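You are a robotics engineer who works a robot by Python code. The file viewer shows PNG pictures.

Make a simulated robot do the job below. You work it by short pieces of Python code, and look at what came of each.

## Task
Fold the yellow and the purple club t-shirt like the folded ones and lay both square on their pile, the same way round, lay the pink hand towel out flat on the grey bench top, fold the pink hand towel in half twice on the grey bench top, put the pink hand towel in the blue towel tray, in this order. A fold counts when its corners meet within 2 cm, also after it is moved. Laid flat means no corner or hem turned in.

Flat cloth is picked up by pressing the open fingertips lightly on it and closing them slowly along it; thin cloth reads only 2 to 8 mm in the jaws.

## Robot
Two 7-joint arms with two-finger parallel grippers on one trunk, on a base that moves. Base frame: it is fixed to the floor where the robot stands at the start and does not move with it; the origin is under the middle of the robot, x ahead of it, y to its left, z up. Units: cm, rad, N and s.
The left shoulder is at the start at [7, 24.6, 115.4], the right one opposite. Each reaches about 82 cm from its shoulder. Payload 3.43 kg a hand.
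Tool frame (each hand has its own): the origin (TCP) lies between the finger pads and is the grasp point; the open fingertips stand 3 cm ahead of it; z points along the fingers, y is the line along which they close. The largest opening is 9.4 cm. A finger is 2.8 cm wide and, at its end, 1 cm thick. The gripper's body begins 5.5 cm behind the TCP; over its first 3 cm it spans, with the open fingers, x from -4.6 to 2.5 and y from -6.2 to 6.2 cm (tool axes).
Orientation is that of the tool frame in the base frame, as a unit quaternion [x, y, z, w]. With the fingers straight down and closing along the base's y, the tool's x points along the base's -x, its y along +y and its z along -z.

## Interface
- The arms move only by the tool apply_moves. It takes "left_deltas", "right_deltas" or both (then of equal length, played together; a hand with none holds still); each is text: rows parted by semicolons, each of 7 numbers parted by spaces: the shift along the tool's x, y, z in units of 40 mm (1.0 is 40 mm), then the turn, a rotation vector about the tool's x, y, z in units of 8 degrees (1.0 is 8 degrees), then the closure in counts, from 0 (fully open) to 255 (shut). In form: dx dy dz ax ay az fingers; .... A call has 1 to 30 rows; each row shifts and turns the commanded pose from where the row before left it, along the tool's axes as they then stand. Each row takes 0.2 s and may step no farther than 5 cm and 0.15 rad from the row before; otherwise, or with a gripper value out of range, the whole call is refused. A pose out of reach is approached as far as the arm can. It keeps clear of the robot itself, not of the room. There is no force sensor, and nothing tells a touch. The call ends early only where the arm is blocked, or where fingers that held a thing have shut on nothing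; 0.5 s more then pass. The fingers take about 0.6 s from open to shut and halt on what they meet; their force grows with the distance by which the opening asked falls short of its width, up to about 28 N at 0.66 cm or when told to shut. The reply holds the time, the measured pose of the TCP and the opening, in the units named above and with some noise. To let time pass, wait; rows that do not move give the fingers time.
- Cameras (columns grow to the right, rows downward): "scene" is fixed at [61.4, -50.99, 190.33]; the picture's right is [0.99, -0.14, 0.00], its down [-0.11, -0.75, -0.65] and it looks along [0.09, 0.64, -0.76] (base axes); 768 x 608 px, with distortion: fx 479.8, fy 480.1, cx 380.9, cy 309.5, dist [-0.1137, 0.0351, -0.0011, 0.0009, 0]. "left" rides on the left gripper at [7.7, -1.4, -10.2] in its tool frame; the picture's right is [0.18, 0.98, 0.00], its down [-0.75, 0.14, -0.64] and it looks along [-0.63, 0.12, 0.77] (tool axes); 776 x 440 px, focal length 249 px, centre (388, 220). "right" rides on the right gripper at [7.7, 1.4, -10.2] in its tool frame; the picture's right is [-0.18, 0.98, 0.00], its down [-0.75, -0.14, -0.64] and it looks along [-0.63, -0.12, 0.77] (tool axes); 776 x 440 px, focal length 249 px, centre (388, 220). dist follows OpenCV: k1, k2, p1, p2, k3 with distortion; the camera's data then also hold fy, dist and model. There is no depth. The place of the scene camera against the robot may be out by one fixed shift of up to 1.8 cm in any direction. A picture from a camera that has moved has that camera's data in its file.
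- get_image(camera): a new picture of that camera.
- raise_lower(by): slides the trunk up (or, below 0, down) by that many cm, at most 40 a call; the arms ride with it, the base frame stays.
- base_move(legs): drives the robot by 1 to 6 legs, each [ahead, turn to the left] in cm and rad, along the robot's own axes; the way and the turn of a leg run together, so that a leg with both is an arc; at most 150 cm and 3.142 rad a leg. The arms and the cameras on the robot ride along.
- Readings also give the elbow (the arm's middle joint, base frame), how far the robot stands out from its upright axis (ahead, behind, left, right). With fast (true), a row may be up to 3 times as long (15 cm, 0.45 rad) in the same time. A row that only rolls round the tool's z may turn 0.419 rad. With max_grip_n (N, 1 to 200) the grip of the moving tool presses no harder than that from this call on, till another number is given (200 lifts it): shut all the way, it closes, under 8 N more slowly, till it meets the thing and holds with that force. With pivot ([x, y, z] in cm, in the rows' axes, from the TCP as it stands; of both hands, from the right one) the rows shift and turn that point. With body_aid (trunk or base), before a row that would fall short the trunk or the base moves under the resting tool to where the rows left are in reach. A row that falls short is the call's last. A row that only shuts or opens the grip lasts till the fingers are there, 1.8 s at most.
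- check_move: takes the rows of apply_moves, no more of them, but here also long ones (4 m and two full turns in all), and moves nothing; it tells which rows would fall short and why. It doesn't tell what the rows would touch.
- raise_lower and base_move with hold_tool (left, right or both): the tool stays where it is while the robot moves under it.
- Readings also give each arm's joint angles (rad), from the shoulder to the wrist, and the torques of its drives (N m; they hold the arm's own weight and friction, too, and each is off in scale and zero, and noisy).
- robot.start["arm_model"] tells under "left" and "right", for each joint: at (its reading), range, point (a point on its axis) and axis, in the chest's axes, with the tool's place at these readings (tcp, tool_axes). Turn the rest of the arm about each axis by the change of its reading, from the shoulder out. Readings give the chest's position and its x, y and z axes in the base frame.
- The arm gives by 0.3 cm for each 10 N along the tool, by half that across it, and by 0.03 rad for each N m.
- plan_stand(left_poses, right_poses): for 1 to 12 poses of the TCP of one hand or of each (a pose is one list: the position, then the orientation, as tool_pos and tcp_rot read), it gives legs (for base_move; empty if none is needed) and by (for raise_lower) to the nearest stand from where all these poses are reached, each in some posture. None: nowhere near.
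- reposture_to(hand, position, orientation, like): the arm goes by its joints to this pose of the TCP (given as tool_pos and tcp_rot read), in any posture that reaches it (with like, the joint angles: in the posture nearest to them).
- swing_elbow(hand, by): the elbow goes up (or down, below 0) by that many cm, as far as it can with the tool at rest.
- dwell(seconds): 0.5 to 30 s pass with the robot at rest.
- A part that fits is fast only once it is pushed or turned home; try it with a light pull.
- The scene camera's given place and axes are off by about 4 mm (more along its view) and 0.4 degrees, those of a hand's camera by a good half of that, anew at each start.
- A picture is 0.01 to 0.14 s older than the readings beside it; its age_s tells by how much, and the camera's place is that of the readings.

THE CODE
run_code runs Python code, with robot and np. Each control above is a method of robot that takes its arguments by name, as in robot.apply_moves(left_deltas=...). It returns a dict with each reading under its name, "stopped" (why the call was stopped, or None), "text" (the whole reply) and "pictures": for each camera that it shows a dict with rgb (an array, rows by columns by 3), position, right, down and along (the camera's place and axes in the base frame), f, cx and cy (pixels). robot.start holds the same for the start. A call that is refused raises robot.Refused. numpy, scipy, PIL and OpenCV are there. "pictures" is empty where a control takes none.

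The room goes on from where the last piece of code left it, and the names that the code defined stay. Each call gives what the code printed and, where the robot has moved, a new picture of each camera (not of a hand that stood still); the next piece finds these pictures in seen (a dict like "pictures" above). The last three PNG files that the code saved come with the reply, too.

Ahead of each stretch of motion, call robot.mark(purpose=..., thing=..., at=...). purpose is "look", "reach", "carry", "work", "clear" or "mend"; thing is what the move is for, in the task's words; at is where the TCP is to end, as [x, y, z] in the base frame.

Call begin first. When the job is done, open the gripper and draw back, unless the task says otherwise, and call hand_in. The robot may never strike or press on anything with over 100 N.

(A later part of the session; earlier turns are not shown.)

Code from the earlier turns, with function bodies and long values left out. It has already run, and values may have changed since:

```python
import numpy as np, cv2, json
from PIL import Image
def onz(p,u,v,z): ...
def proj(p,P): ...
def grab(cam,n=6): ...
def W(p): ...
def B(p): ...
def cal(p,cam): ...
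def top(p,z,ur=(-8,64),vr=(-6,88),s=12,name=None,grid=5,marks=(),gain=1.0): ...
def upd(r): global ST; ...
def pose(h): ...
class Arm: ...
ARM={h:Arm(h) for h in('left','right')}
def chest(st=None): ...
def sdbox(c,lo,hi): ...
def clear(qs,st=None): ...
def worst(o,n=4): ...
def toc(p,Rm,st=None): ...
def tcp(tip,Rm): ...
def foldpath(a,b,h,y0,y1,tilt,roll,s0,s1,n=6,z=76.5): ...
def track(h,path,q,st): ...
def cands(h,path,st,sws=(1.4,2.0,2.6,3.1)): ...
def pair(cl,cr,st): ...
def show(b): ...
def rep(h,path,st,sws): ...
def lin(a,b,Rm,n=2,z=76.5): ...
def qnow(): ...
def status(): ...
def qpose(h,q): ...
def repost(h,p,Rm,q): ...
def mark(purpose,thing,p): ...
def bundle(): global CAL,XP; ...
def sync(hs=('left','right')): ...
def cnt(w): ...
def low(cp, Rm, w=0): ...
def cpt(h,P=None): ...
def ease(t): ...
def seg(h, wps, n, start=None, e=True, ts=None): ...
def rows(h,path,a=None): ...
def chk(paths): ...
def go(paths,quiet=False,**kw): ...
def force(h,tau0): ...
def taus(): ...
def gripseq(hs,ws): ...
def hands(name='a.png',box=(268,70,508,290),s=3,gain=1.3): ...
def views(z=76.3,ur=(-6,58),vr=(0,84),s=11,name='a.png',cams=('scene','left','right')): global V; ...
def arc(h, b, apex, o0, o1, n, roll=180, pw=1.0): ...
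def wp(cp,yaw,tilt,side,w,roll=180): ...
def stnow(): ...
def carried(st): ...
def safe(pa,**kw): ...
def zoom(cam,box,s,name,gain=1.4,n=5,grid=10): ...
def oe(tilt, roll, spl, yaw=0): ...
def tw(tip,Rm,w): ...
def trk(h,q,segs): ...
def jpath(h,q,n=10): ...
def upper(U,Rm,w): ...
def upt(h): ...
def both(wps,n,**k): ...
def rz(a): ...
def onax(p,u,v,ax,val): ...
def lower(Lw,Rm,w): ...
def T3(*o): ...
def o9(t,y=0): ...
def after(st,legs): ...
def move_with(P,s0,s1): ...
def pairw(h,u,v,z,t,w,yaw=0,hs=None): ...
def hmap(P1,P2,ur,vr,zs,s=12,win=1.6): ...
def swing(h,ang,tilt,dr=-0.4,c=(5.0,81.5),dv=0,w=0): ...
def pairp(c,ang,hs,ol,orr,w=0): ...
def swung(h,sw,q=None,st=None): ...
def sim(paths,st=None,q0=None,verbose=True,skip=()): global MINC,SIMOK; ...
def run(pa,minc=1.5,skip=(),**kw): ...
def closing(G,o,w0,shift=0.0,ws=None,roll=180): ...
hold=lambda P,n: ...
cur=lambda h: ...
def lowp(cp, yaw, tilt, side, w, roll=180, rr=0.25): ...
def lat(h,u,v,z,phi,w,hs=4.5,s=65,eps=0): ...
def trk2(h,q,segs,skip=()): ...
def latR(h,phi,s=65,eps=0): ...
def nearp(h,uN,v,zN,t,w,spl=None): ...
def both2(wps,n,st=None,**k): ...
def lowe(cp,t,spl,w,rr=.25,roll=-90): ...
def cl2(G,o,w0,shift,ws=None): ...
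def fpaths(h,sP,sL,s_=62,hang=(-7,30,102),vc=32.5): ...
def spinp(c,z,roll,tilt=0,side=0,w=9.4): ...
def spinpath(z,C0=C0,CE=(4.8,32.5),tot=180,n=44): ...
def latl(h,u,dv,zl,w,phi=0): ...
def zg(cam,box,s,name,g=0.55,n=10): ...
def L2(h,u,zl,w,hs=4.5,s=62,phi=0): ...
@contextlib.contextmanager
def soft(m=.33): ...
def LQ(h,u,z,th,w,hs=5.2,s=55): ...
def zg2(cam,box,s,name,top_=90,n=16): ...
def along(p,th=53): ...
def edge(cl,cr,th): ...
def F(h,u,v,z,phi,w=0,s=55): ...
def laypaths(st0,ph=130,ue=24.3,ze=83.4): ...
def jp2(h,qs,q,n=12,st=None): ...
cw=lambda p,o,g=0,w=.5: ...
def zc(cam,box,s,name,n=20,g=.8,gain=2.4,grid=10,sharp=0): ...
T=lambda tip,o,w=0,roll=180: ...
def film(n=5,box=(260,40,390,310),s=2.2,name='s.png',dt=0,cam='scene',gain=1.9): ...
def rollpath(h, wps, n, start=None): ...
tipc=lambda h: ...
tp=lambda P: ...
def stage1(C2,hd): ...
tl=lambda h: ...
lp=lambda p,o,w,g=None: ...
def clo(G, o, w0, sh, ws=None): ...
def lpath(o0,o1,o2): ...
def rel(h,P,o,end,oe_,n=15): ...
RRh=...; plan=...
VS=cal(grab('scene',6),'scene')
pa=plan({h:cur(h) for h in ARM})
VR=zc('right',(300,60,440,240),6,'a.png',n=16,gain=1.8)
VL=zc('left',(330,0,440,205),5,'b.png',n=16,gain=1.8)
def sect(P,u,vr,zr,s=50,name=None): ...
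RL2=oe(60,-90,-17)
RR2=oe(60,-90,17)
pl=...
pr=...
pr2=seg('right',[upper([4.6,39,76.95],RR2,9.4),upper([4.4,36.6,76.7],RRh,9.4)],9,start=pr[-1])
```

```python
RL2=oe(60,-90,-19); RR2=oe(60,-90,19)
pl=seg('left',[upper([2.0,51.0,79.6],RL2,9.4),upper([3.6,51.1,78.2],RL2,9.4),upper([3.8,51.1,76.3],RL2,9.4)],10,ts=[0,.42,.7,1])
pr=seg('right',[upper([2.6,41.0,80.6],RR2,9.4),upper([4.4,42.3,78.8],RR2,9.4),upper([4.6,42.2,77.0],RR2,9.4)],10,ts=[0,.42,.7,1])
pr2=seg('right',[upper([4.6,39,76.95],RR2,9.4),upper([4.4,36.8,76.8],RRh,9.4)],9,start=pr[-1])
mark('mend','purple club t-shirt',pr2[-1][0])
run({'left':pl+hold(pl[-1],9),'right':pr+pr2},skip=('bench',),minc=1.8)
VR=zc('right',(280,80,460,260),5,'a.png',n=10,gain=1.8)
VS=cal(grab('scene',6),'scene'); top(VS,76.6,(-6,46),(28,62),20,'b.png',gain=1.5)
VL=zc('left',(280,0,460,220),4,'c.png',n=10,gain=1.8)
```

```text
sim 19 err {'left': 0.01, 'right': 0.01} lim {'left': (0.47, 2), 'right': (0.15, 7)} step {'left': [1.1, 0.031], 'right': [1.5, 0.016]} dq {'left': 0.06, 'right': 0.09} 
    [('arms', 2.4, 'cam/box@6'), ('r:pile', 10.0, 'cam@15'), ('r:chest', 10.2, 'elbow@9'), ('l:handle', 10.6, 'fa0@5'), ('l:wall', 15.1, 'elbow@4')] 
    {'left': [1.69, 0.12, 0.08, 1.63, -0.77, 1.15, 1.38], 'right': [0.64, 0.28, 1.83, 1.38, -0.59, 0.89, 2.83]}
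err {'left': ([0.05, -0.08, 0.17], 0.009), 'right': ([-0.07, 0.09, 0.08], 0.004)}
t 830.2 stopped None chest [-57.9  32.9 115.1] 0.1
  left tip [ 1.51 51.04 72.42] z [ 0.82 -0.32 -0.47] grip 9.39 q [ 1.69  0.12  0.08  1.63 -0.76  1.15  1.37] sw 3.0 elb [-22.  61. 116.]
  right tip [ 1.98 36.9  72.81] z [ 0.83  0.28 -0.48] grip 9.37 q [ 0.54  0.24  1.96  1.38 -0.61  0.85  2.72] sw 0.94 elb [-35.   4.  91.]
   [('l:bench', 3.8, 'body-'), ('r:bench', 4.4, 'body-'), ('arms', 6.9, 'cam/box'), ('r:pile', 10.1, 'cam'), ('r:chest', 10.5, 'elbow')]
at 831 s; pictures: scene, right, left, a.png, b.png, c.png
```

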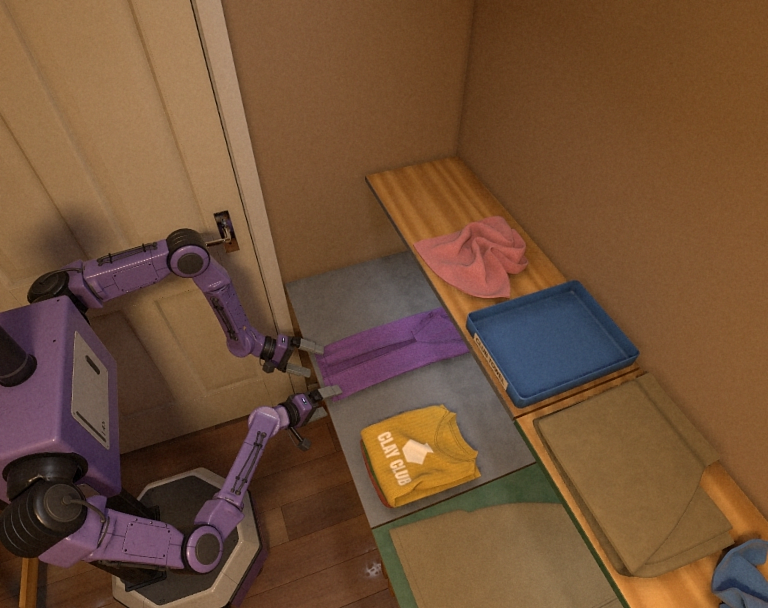

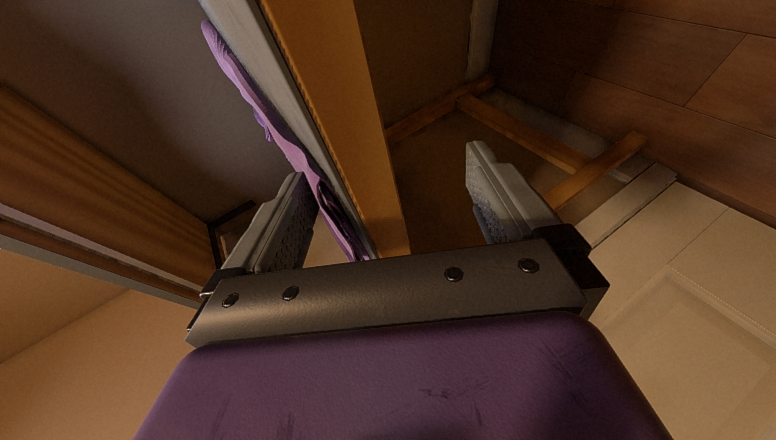

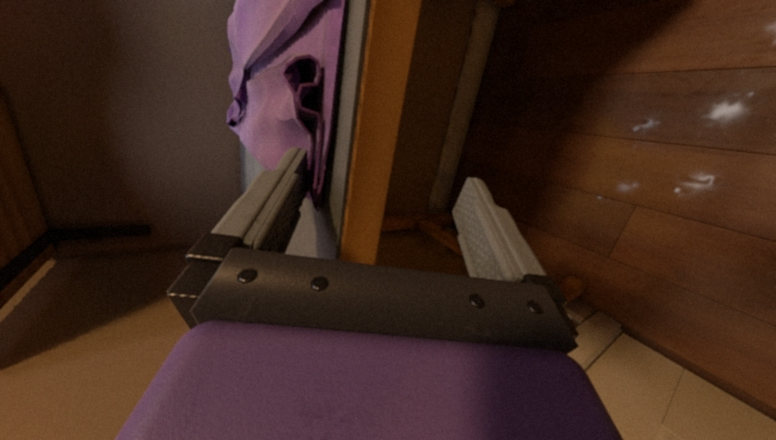

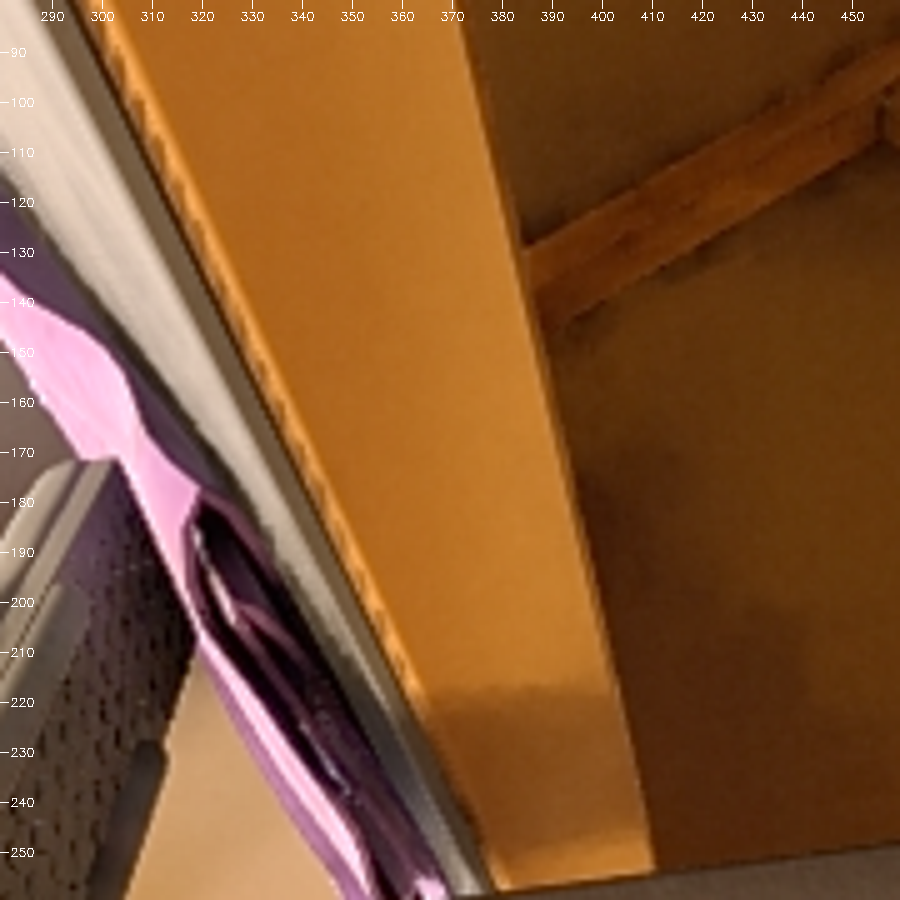

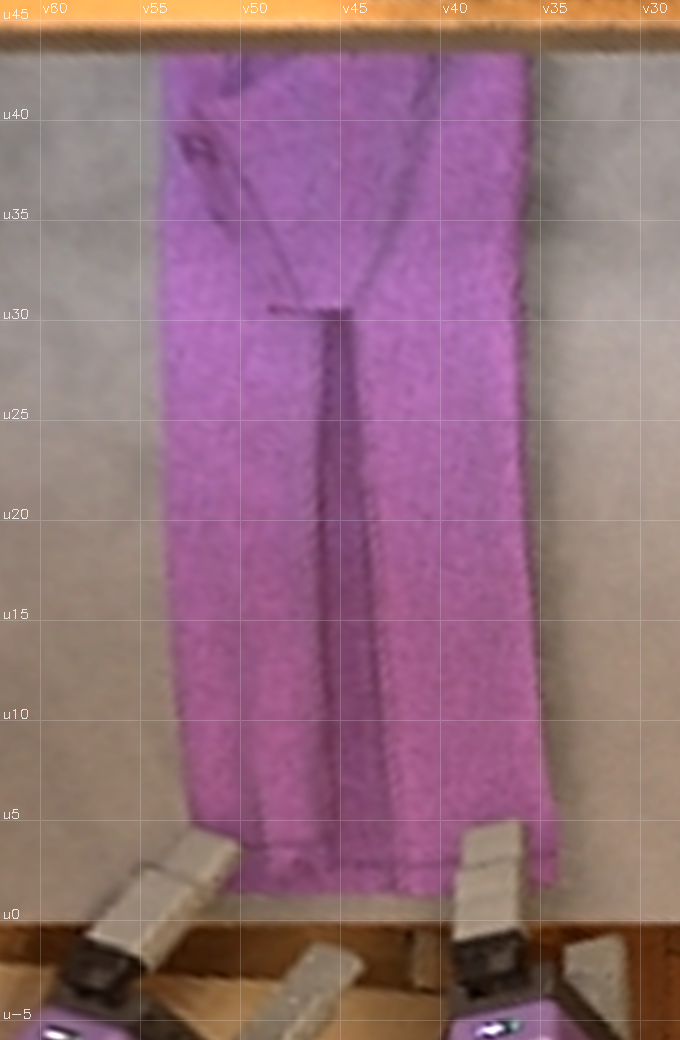

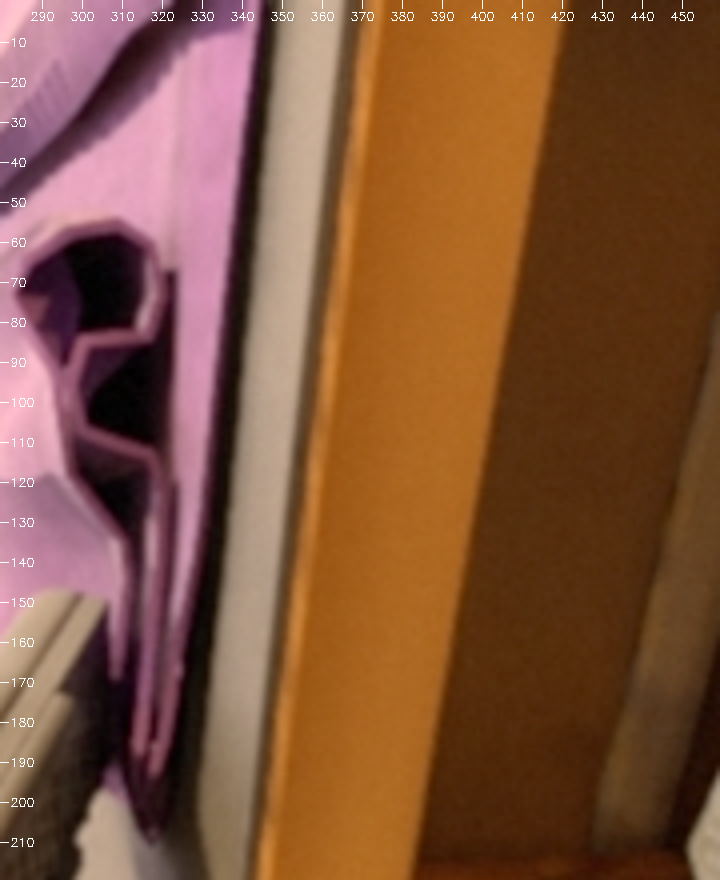

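```python
SP={'left':-13,'right':14}; RLh=oe(60,-90,SP['left']); RRh=oe(60,-90,SP['right'])
VV={'left':51.0,'right':37.8}; HV={'left':(51.0,RLh),'right':(37.8,RRh)}
pa={'left':seg('left',[upper([3.8,51.0,76.3],RLh,9.4)],5),'right':seg('right',[upper([4.1,37.5,76.75],RRh,9.4),upper([3.8,37.8,76.3],RRh,9.4)],5)}
pb={h:seg(h,[upper([3.6,v,76.2],Rm,9.4),upper([0.7,v,76.2],Rm,8.0)],7,start=pa[h][-1],ts=[0,.15,1],e=False) for h,(v,Rm) in HV.items()}
pc={h:seg(h,[upper([0.2,v,76.3],Rm,3.5),upper([0.0,v,76.4],Rm,0.6)],9,start=pb[h][-1],ts=[0,.55,1],e=False) for h,(v,Rm) in HV.items()}
for h in pc: pc[h]+=[(pc[h][-1][0]+np.array([-.1*i,0,.05*i]),pc[h][-1][1],0) for i in(1,2,3)]
mark('reach','purple club t-shirt',pc['right'][-1][0])
if run({h:pa[h]+pb[h]+pc[h] for h in ARM},minc=2,skip=('bench',)):
    hands('a.png',box=(200,40,560,260),s=2.5); VS=cal(grab('scene',4),'scene'); a=top(VS,76.8,(-12,46),(28,62),18,'b.png',gain=1.5)
```

```text
sim 24 err {'left': 0, 'right': 0.01} lim {'left': (0.47, 2), 'right': (0.27, 7)} step {'left': [0.6, 0.027], 'right': [0.6, 0.013]} dq {'left': 0.05, 'right': 0.03} 
    [('arms', 4.0, 'cam/box@18'), ('r:chest', 9.2, 'elbow@5'), ('r:pile', 10.2, 'cam@0'), ('l:handle', 10.9, 'fa0@0'), ('l:wall', 15.4, 'elbow@0')] 
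    {'left': [1.85, 0.08, 0.1, 1.84, -0.58, 1.2, 1.24], 'right': [0.53, 0.26, 1.95, 1.54, -0.65, 1.06, 2.62]}
err {'left': ([0.09, -0.08, 0.18], 0.014), 'right': ([-0.02, 0.04, 0.05], 0.005)}
t 836.7 stopped None chest [-57.9  32.9 115.1] 0.1
  left tip [-0.34 50.92 76.5 ] z [ 0.85 -0.22 -0.48] grip 0.43 q [ 1.85  0.08  0.1   1.84 -0.58  1.22  1.23] sw 3.0 elb [-22.  60. 120.]
  right tip [-0.47 37.85 76.36] z [ 0.84  0.24 -0.48] grip 0.63 q [ 0.52  0.26  1.96  1.54 -0.65  1.06  2.61] sw 0.92 elb [-36.   4.  91.]
   [('arms', 3.9, 'cam/box'), ('l:bench', 8.1, 'body+'), ('r:bench', 8.6, 'body+'), ('r:chest', 10.6, 'elbow'), ('l:handle', 12.5, 'fa0')]
at 837 s; pictures: scene, right, left, a.png, b.png
```

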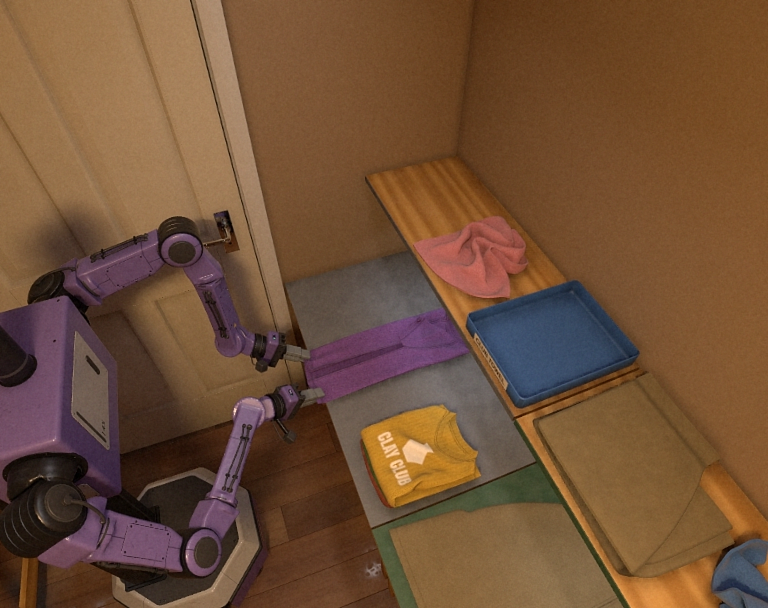

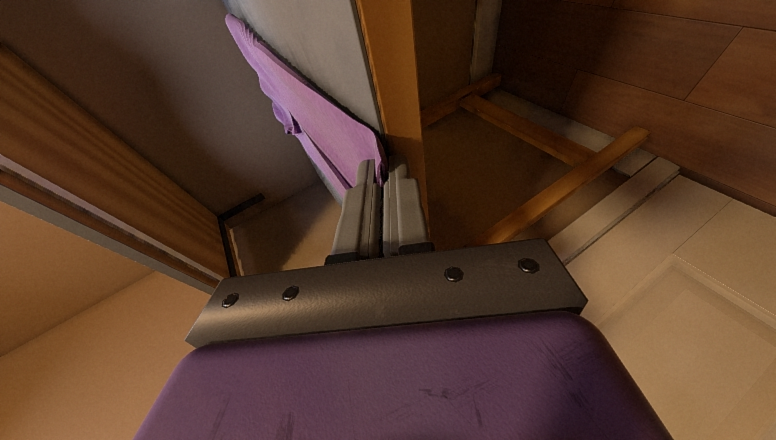

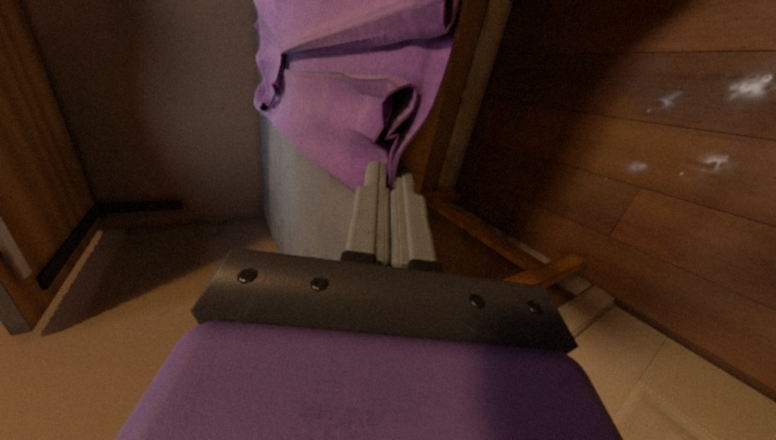

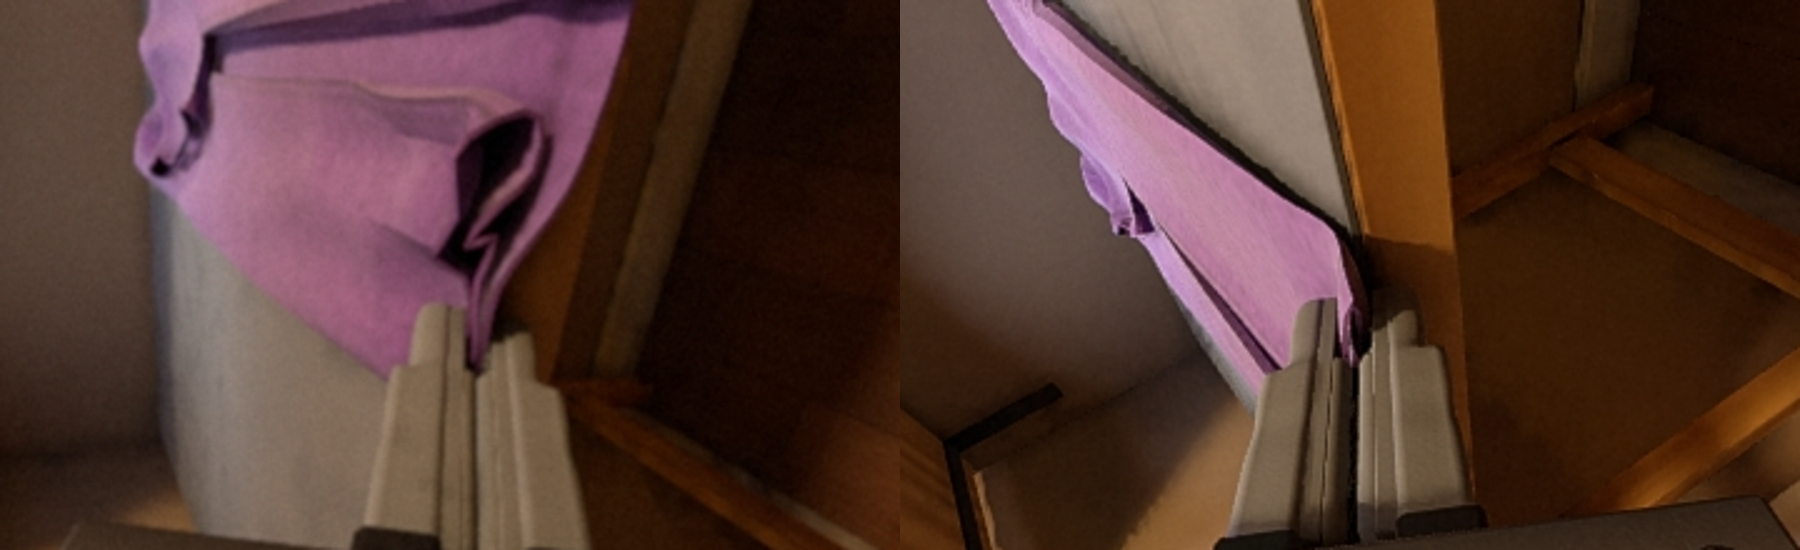

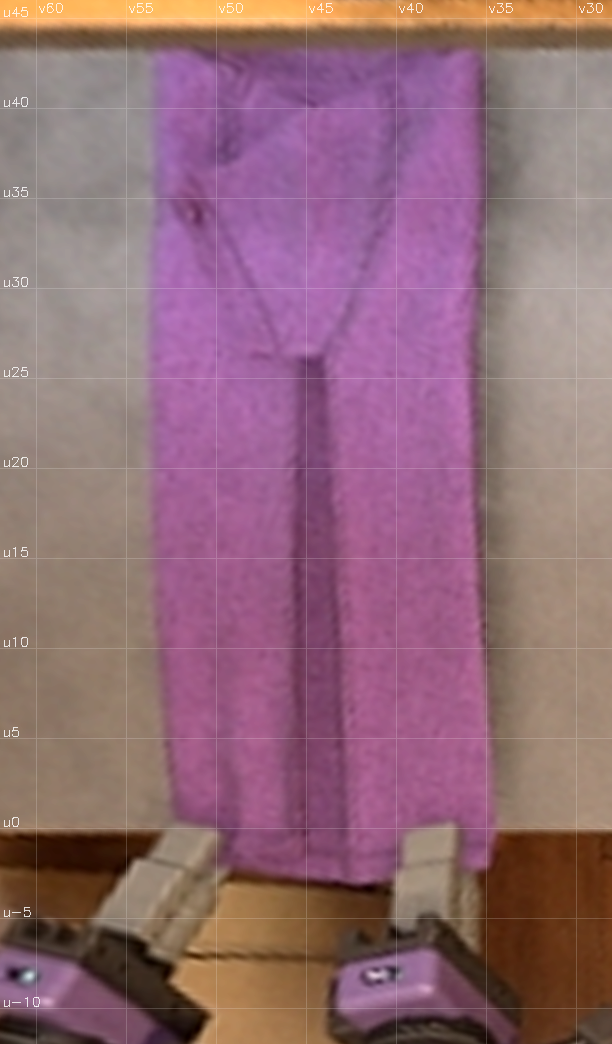

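```python
VV={'left':51.4,'right':38.0}
pb=both([(-3,0,79,55,0),(-8,0,84,40,0),(-13,0,89.5,21,0),(-17.3,0,94.6,2,0)],21)
mark('work','purple club t-shirt',[13.4,38,81])
run(pb,skip=('bench',))
VS=cal(grab('scene',6),'scene'); a=top(VS,76.6,(-12,30),(25,70),20,'b.png',gain=1.5)
VL=zc('left',(280,0,480,230),4,'a.png',n=8,gain=2.0); VR=zc('right',(260,30,460,230),4,'c.png',n=8,gain=2.0)
```

```text
sim 21 err {'left': 0.01, 'right': 0.01} lim {'left': (0.15, 1), 'right': (0.41, 3)} step {'left': [1.5, 0.068], 'right': [1.5, 0.068]} dq {'left': 0.14, 'right': 0.09} 
    [('arms', 4.0, 'cam/box@0'), ('r:chest', 10.8, 'elbow@0'), ('l:wall', 11.6, 'elbow@20'), ('l:handle', 12.3, 'fa1@3'), ('r:pile', 13.6, 'cam@0')] 
    {'left': [2.81, 0.26, 0.13, 2.23, 0.06, -0.65, 1.86], 'right': [0.96, 0.22, 2.15, 1.92, 0.2, 2.37, 2.05]}
err {'left': ([-0.02, -0.07, -0.01], 0.003), 'right': ([-0.04, -0.03, 0.02], 0.005)}
t 841.6 stopped None chest [-57.8  33.  115.1] 0.1
  left tip [-17.33  51.34  94.59] z [ 0.03 -0.22 -0.97] grip 0.41 q [ 2.82  0.26  0.14  2.24  0.05 -0.65  1.87] sw 2.87 elb [-39.  65. 141.]
  right tip [-17.34  37.98  94.62] z [ 0.04  0.24 -0.97] grip 0.49 q [0.96 0.23 2.15 1.92 0.2  2.37 2.06] sw 1.03 elb [-26.   4. 100.]
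   [('arms', 4.2, 'cam/box'), ('l:wall', 11.6, 'elbow'), ('l:handle', 15.1, 'box'), ('r:chest', 17.0, 'elbow'), ('l:chest', 18.7, 'fa1')]
at 842 s; pictures: scene, right, left, b.png, a.png, c.png
```

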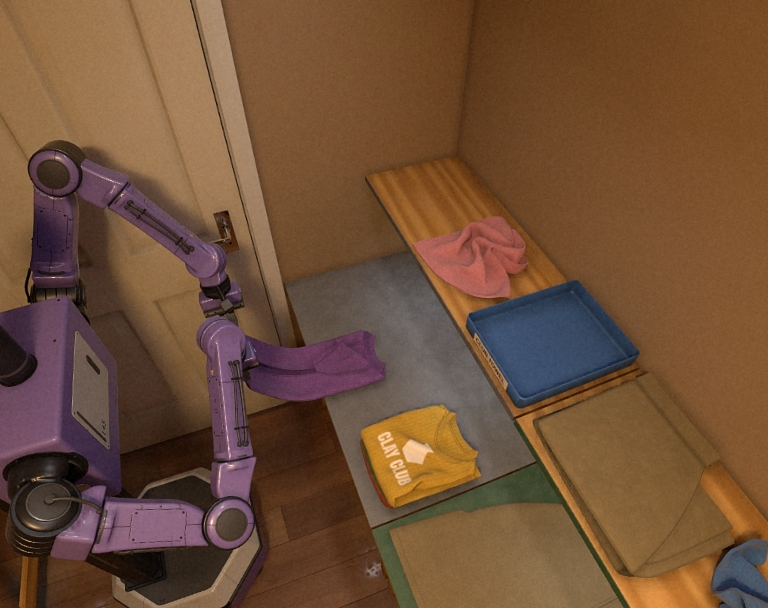

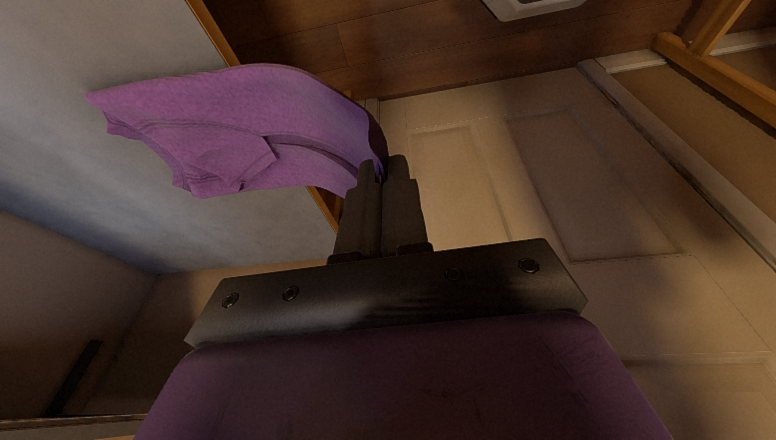

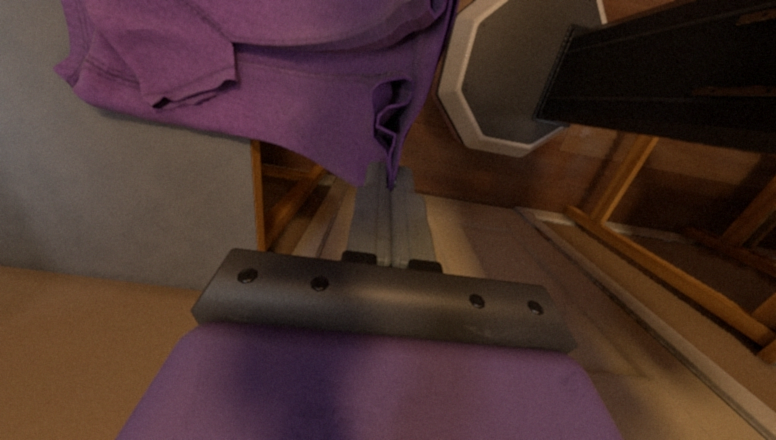

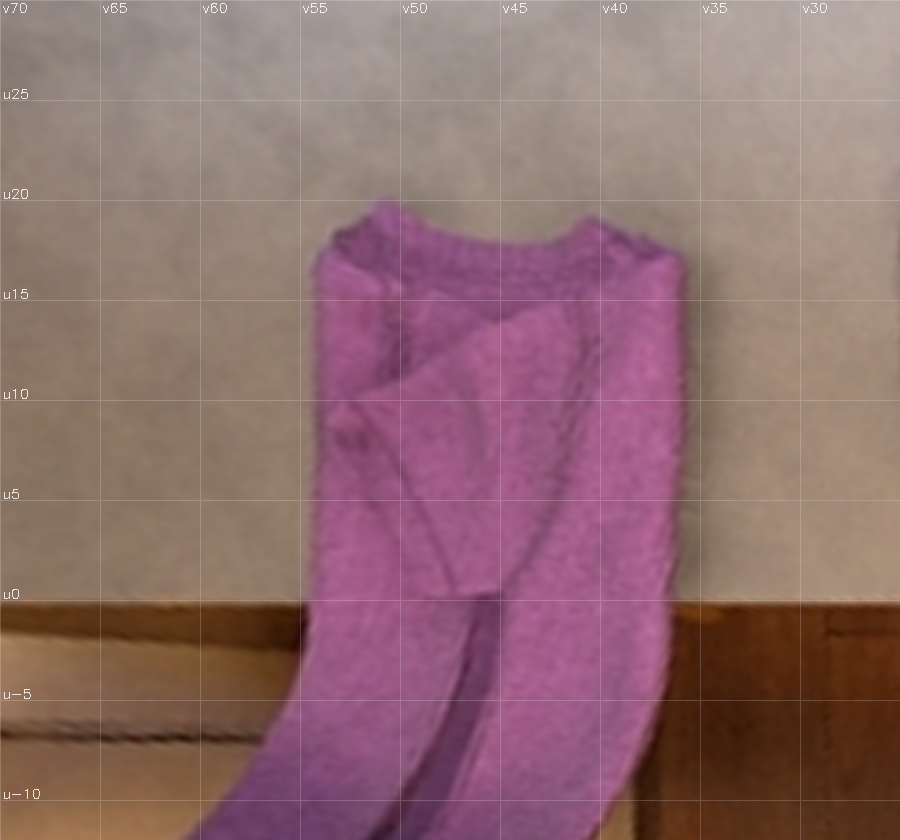

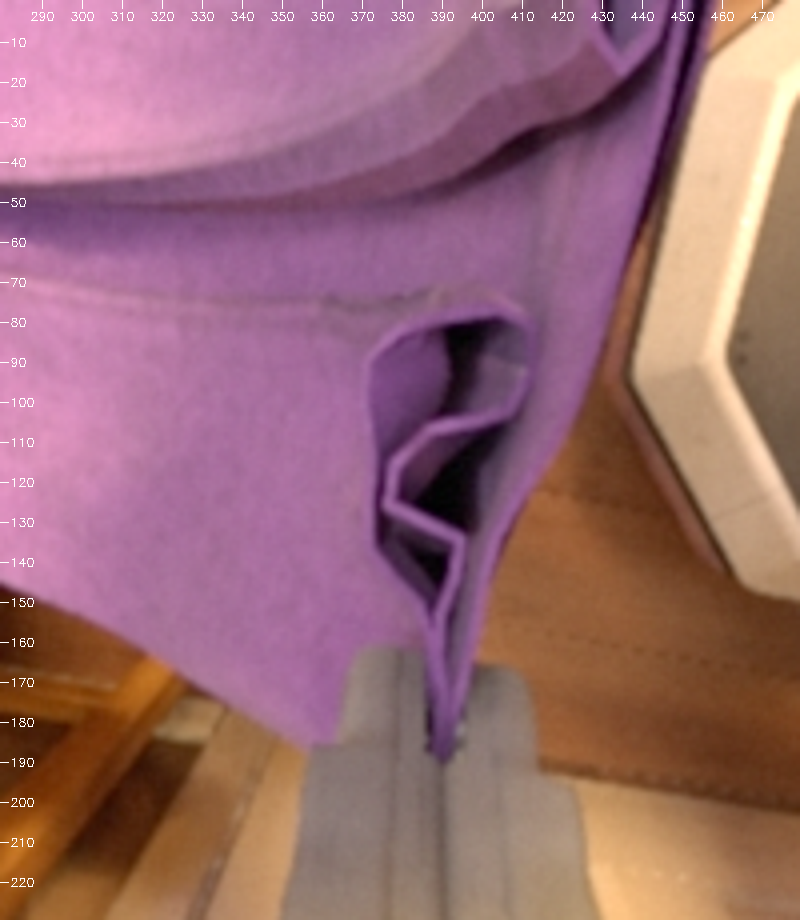

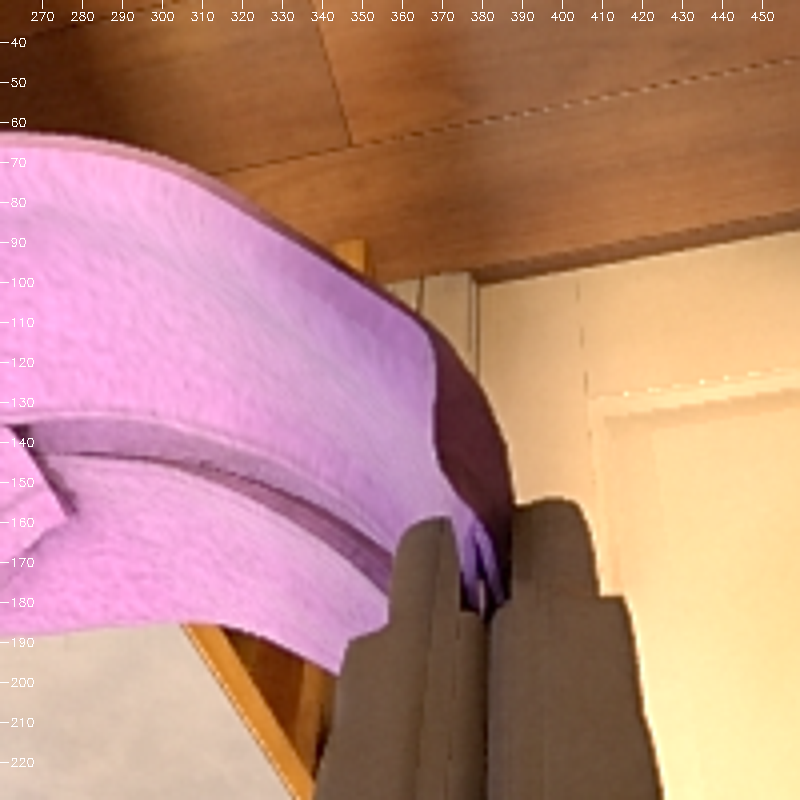

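```python
print('sh L',[B(onz(VL,75,89,z)).round(1) for z in(76,76.5)],'sh R',[B(onz(VR,86,96,z)).round(1) for z in(76,76.5)])
pa=both([(-15,0,91,2,0)],4)
mark('work','purple club t-shirt',[14.5,38.5,81])
if run(pa,skip=('bench',),quiet=True):
    upd(robot.base_move(legs=[[20,0]])); upd(robot.dwell(seconds=0.5)); sync(); status()
    VV={'left':51.9,'right':38.3}
    pa=both([(8.2,0,86.8,-5,0),(12.0,0,81.7,-14,0),(13.8,0,79.2,-20,0)],12)
    run(pa,skip=('bench',))
    VS=cal(grab('scene',4),'scene'); top(VS,77,(-12,32),(20,70),18,'a.png',gain=1.5)
    VL=cal(grab('left',6),'left'); VR=cal(grab('right',6),'right')
    a=top(VL,77,(-8,26),(30,60),22,gain=2.); b=top(VR,77,(-8,26),(30,60),22,gain=2.)
    Image.fromarray(np.hstack([a,b])).save('b.png')
```

```text
sh L [array([19.5, 52.4, 76. ]), array([18.9, 52.4, 76.5])] sh R [array([18.3, 36.3, 76. ]), array([17.7, 36.2, 76.5])]
sim 4 err {'left': 0, 'right': 0.01} lim {'left': (0.18, 1), 'right': (0.42, 3)} step {'left': [1.3, 0], 'right': [1.3, 0]} dq {'left': 0.05, 'right': 0.03} 
    [('arms', 4.2, 'cam/box@2'), ('l:wall', 11.6, 'elbow@0'), ('l:handle', 14.4, 'wrist@3'), ('r:chest', 16.1, 'elbow@3'), ('l:chest', 19.0, 'fa1@0')] 
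    {'left': [2.65, 0.25, 0.14, 2.14, 0.02, -0.58, 1.83], 'right': [0.9, 0.22, 2.15, 1.83, 0.19, 2.27, 2.02]}
t 845.7 stopped None chest [-37.9  33.  115.1] 0.0
  left tip [ 4.97 51.31 90.96] z [ 0.03 -0.22 -0.97] grip 0.41 q [ 2.65  0.24  0.14  2.14  0.03 -0.57  1.82] sw 2.87 elb [-15.  64. 139.]
  right tip [ 4.9  38.02 90.98] z [ 0.03  0.24 -0.97] grip 0.49 q [0.9  0.22 2.15 1.83 0.19 2.27 2.02] sw 0.99 elb [-7.  4. 98.]
   [('arms', 4.0, 'cam/box'), ('l:frame', 10.7, 'elbow'), ('l:wall', 12.0, 'elbow'), ('r:pile', 13.4, 'elbow'), ('l:handle', 13.8, 'sh')]
sim 12 err {'left': 0, 'right': 0.01} lim {'left': (0.35, 1), 'right': (0.32, 2)} step {'left': [1.8, 0.041], 'right': [1.8, 0.041]} dq {'left': 0.1, 'right': 0.12} 
    [('arms', 4.1, 'cam/box@0'), ('l:shelf', 5.9, 'wrist@11'), ('r:shelf', 6.0, 'wrist@11'), ('r:pile', 7.0, 'cam@11'), ('r:towel', 7.7, 'wrist@11')] 
    {'left': [1.92, 0.17, 0.25, 1.23, 0.26, -1.24, 1.98], 'right': [0.99, -0.08, 2.22, 0.81, 0.4, 2.08, 1.62]}
err {'left': ([-0.0, 0.0, 0.06], 0.005), 'right': ([-0.02, -0.0, 0.02], 0.008)}
t 849.2 stopped None chest [-37.9  33.  115.1] 0.0
  left tip [13.81 51.89 79.26] z [-0.33 -0.23 -0.92] grip 0.41 q [ 1.92  0.16  0.23  1.24  0.28 -1.23  1.97] sw 2.86 elb [ -3.  62. 122.]
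  right tip [13.8  38.31 79.22] z [-0.33  0.25 -0.91] grip 0.48 q [ 0.99 -0.07  2.21  0.83  0.42  2.07  1.63] sw 0.86 elb [ -6.  13. 101.]
   [('arms', 4.5, 'cam/box'), ('l:shelf', 5.9, 'wrist'), ('r:shelf', 6.0, 'wrist'), ('r:pile', 7.0, 'cam'), ('r:towel', 7.7, 'wrist')]
at 852 s; pictures: scene, right, left, a.png, b.png
```

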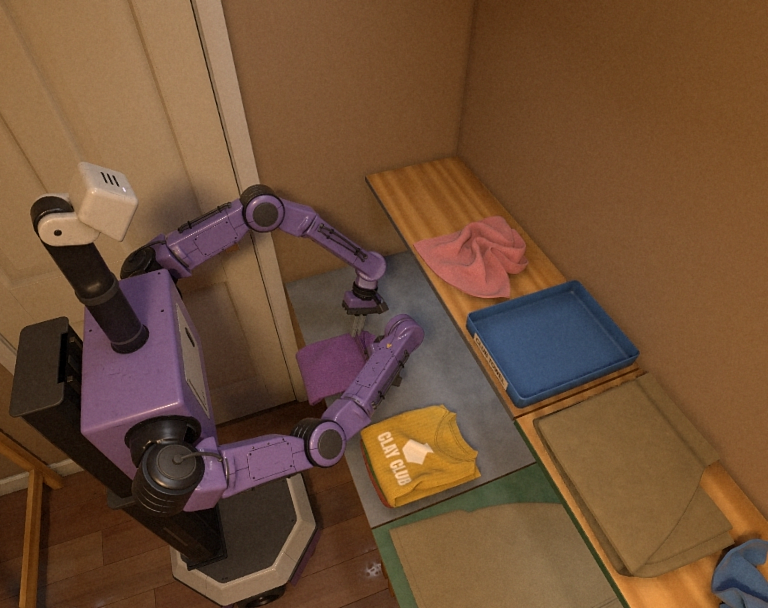

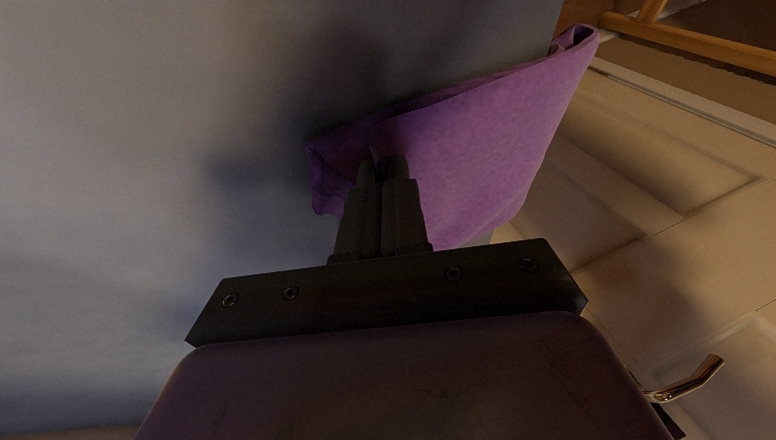

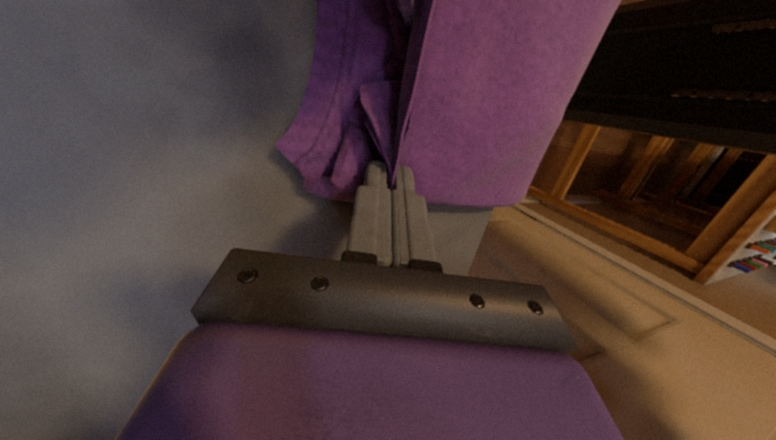

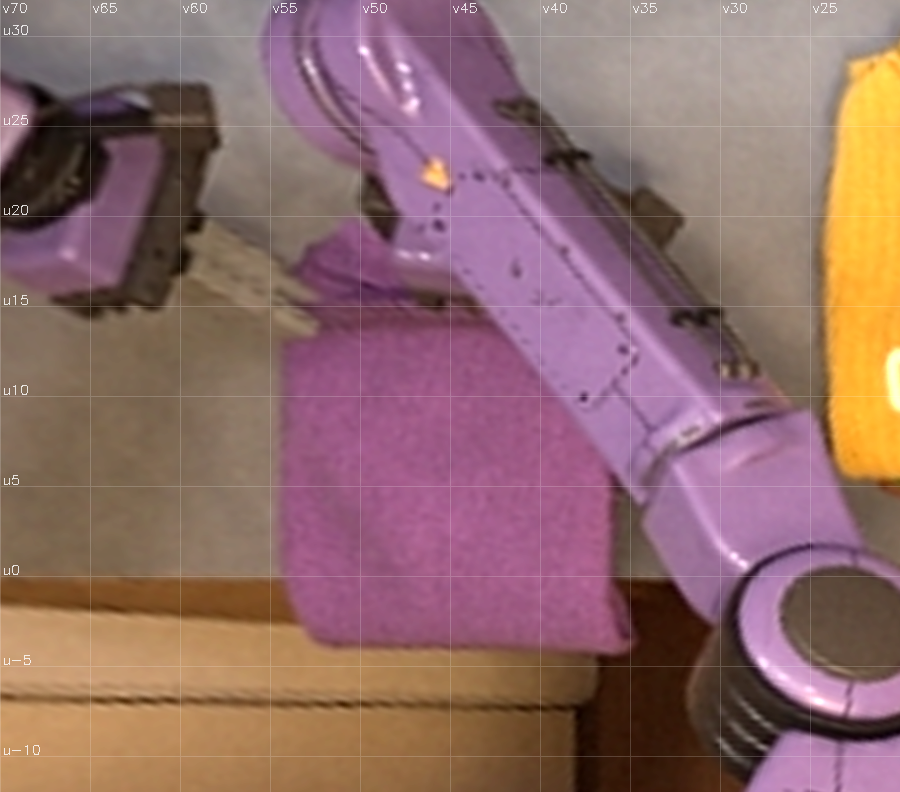

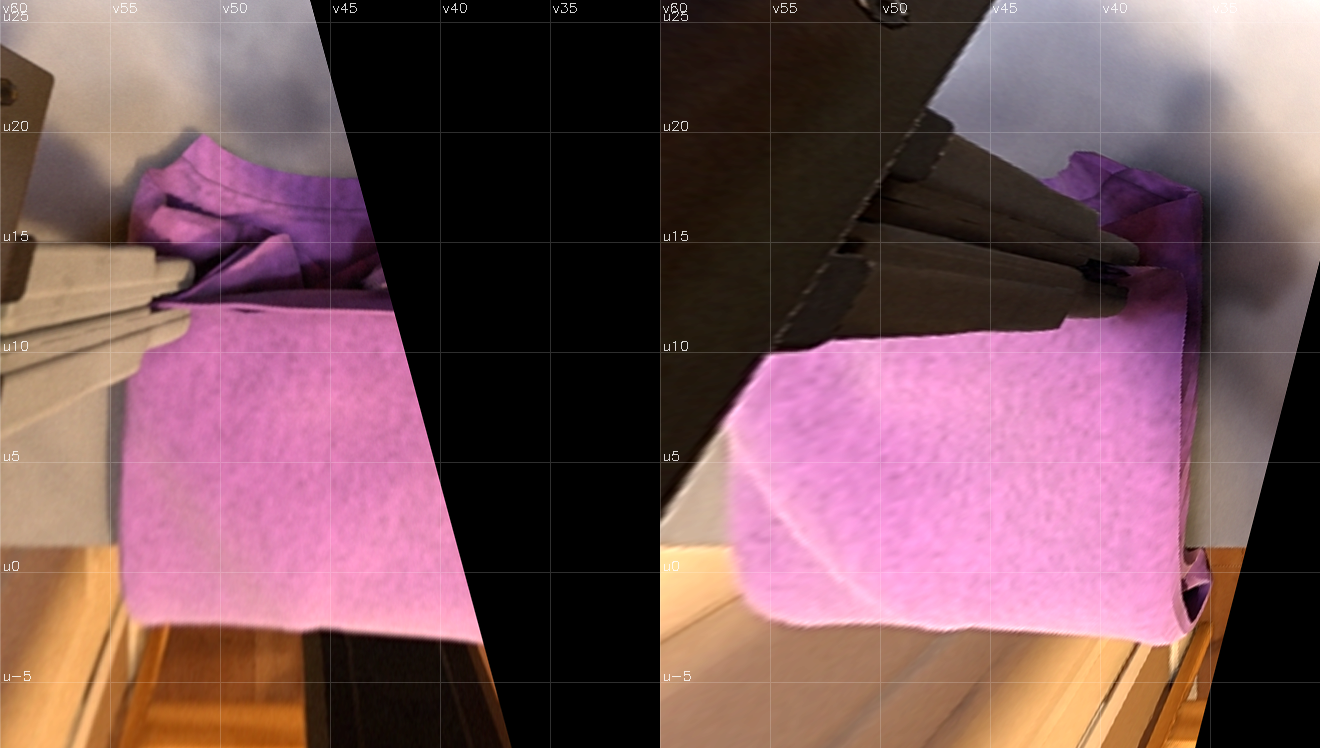

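```python
VL=zc('left',(265,60,425,220),6,'a.png',n=20,gain=3.0); VR=zc('right',(295,100,425,230),7,'b.png',n=24,gain=4.0)
print(B(VL['position']),B(VR['position']))
```

```text
[19.97327906 47.218233   92.66499018] [16.16704614 27.54333167 90.12787105]
at 863 s; pictures: a.png, b.png
```

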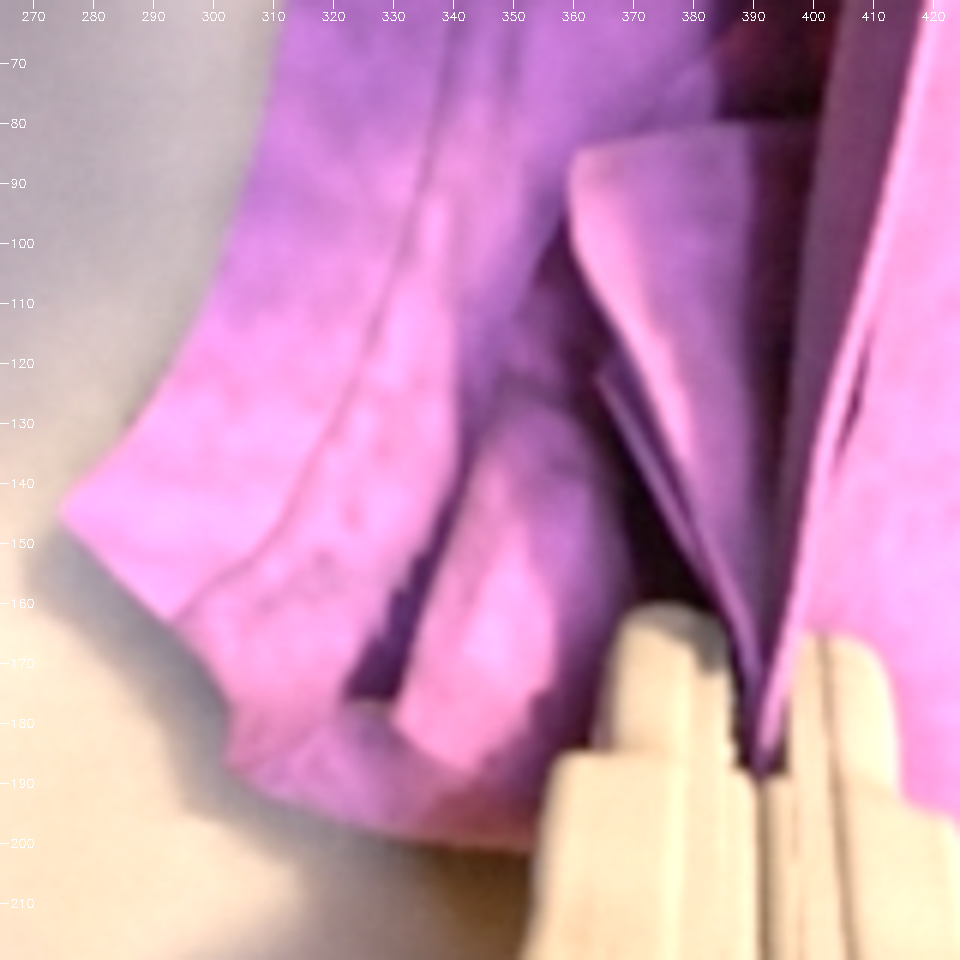

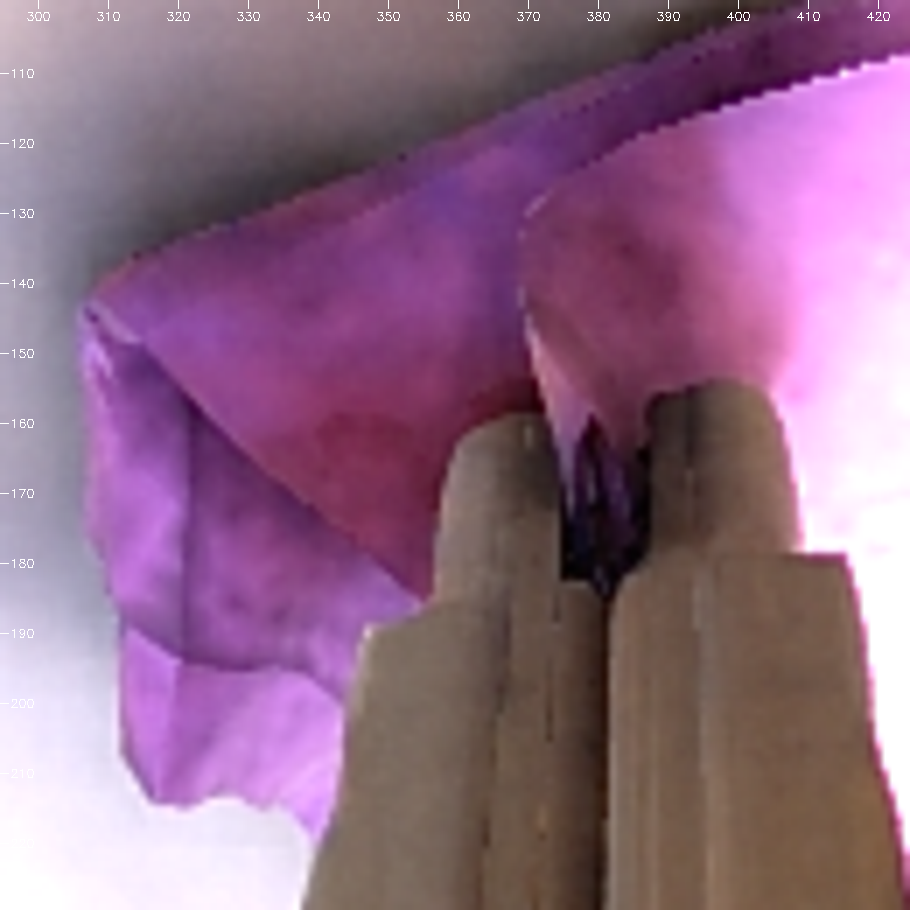

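```python
DU={'left':0.3,'right':-0.2}; VV={'left':51.9,'right':38.3}
pa={h:seg(h,[tw([15.2+DU[h],VV[h],78.9],oe(-19,-90,SP[h]),0),tw([16.0+DU[h],VV[h],78.4],oe(-18,-90,SP[h]),0)],4) for h in ARM}
pb={h:pa[h]+seg(h,[tw([17.3+DU[h],VV[h],78.5],oe(-15,-90,SP[h]),2.4),tw([20.6+DU[h],VV[h],78.6],oe(-3,-90,SP[h]),2.4),tw([20.8+DU[h],VV[h],83.5],oe(10,-90,SP[h]),2.6)],13,start=pa[h][-1],ts=[0,.3,.68,1],e=False) for h in ARM}
mark('work','purple club t-shirt',pa['right'][-1][0])
run(pb,skip=('bench',))
VL=zc('left',(340,40,560,240),4.5,'a.png',n=10,gain=2.4); VR=zc('right',(340,20,560,220),4.5,'b.png',n=10,gain=3.0)
a=top(VL,77,(-8,26),(30,60),22); b=top(VR,77,(-8,26),(30,60),22)
Image.fromarray(np.hstack([a,b])).save('c.png')
```

```text
sim 17 err {'left': 0.01, 'right': 0.01} lim {'left': (0.54, 2), 'right': (0.26, 2)} step {'left': [1.7, 0.055], 'right': [1.7, 0.055]} dq {'left': 0.1, 'right': 0.1} 
    [('arms', 4.4, 'cam/box@0'), ('l:shelf', 4.5, 'wrist@10'), ('r:shelf', 4.9, 'wrist@10'), ('r:pile', 6.5, 'cam@3'), ('r:towel', 6.6, 'wrist@10')] 
    {'left': [2.16, 0.19, 0.2, 1.52, 0.08, -0.57, 1.69], 'right': [0.94, 0.05, 2.21, 1.21, 0.22, 1.8, 1.84]}
err {'left': ([0.03, -0.11, 0.13], 0.003), 'right': ([-0.02, -0.06, 0.04], 0.003)}
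t 868.1 stopped None chest [-37.9  33.  115.2] 0.0
  left tip [21.13 51.79 83.63] z [ 0.17 -0.23 -0.96] grip 2.65 q [ 2.15  0.19  0.21  1.52  0.07 -0.57  1.7 ] sw 2.86 elb [ -6.  63. 129.]
  right tip [20.57 38.24 83.54] z [ 0.17  0.24 -0.96] grip 2.66 q [0.96 0.07 2.16 1.21 0.28 1.77 1.87] sw 0.93 elb [ -6.   9. 100.]
   [('arms', 4.5, 'cam/box'), ('l:shelf', 6.5, 'wrist'), ('r:shelf', 7.0, 'wrist'), ('r:towel', 8.4, 'wrist'), ('l:towel', 8.7, 'wrist')]
at 868 s; pictures: scene, right, left, a.png, b.png, c.png
```

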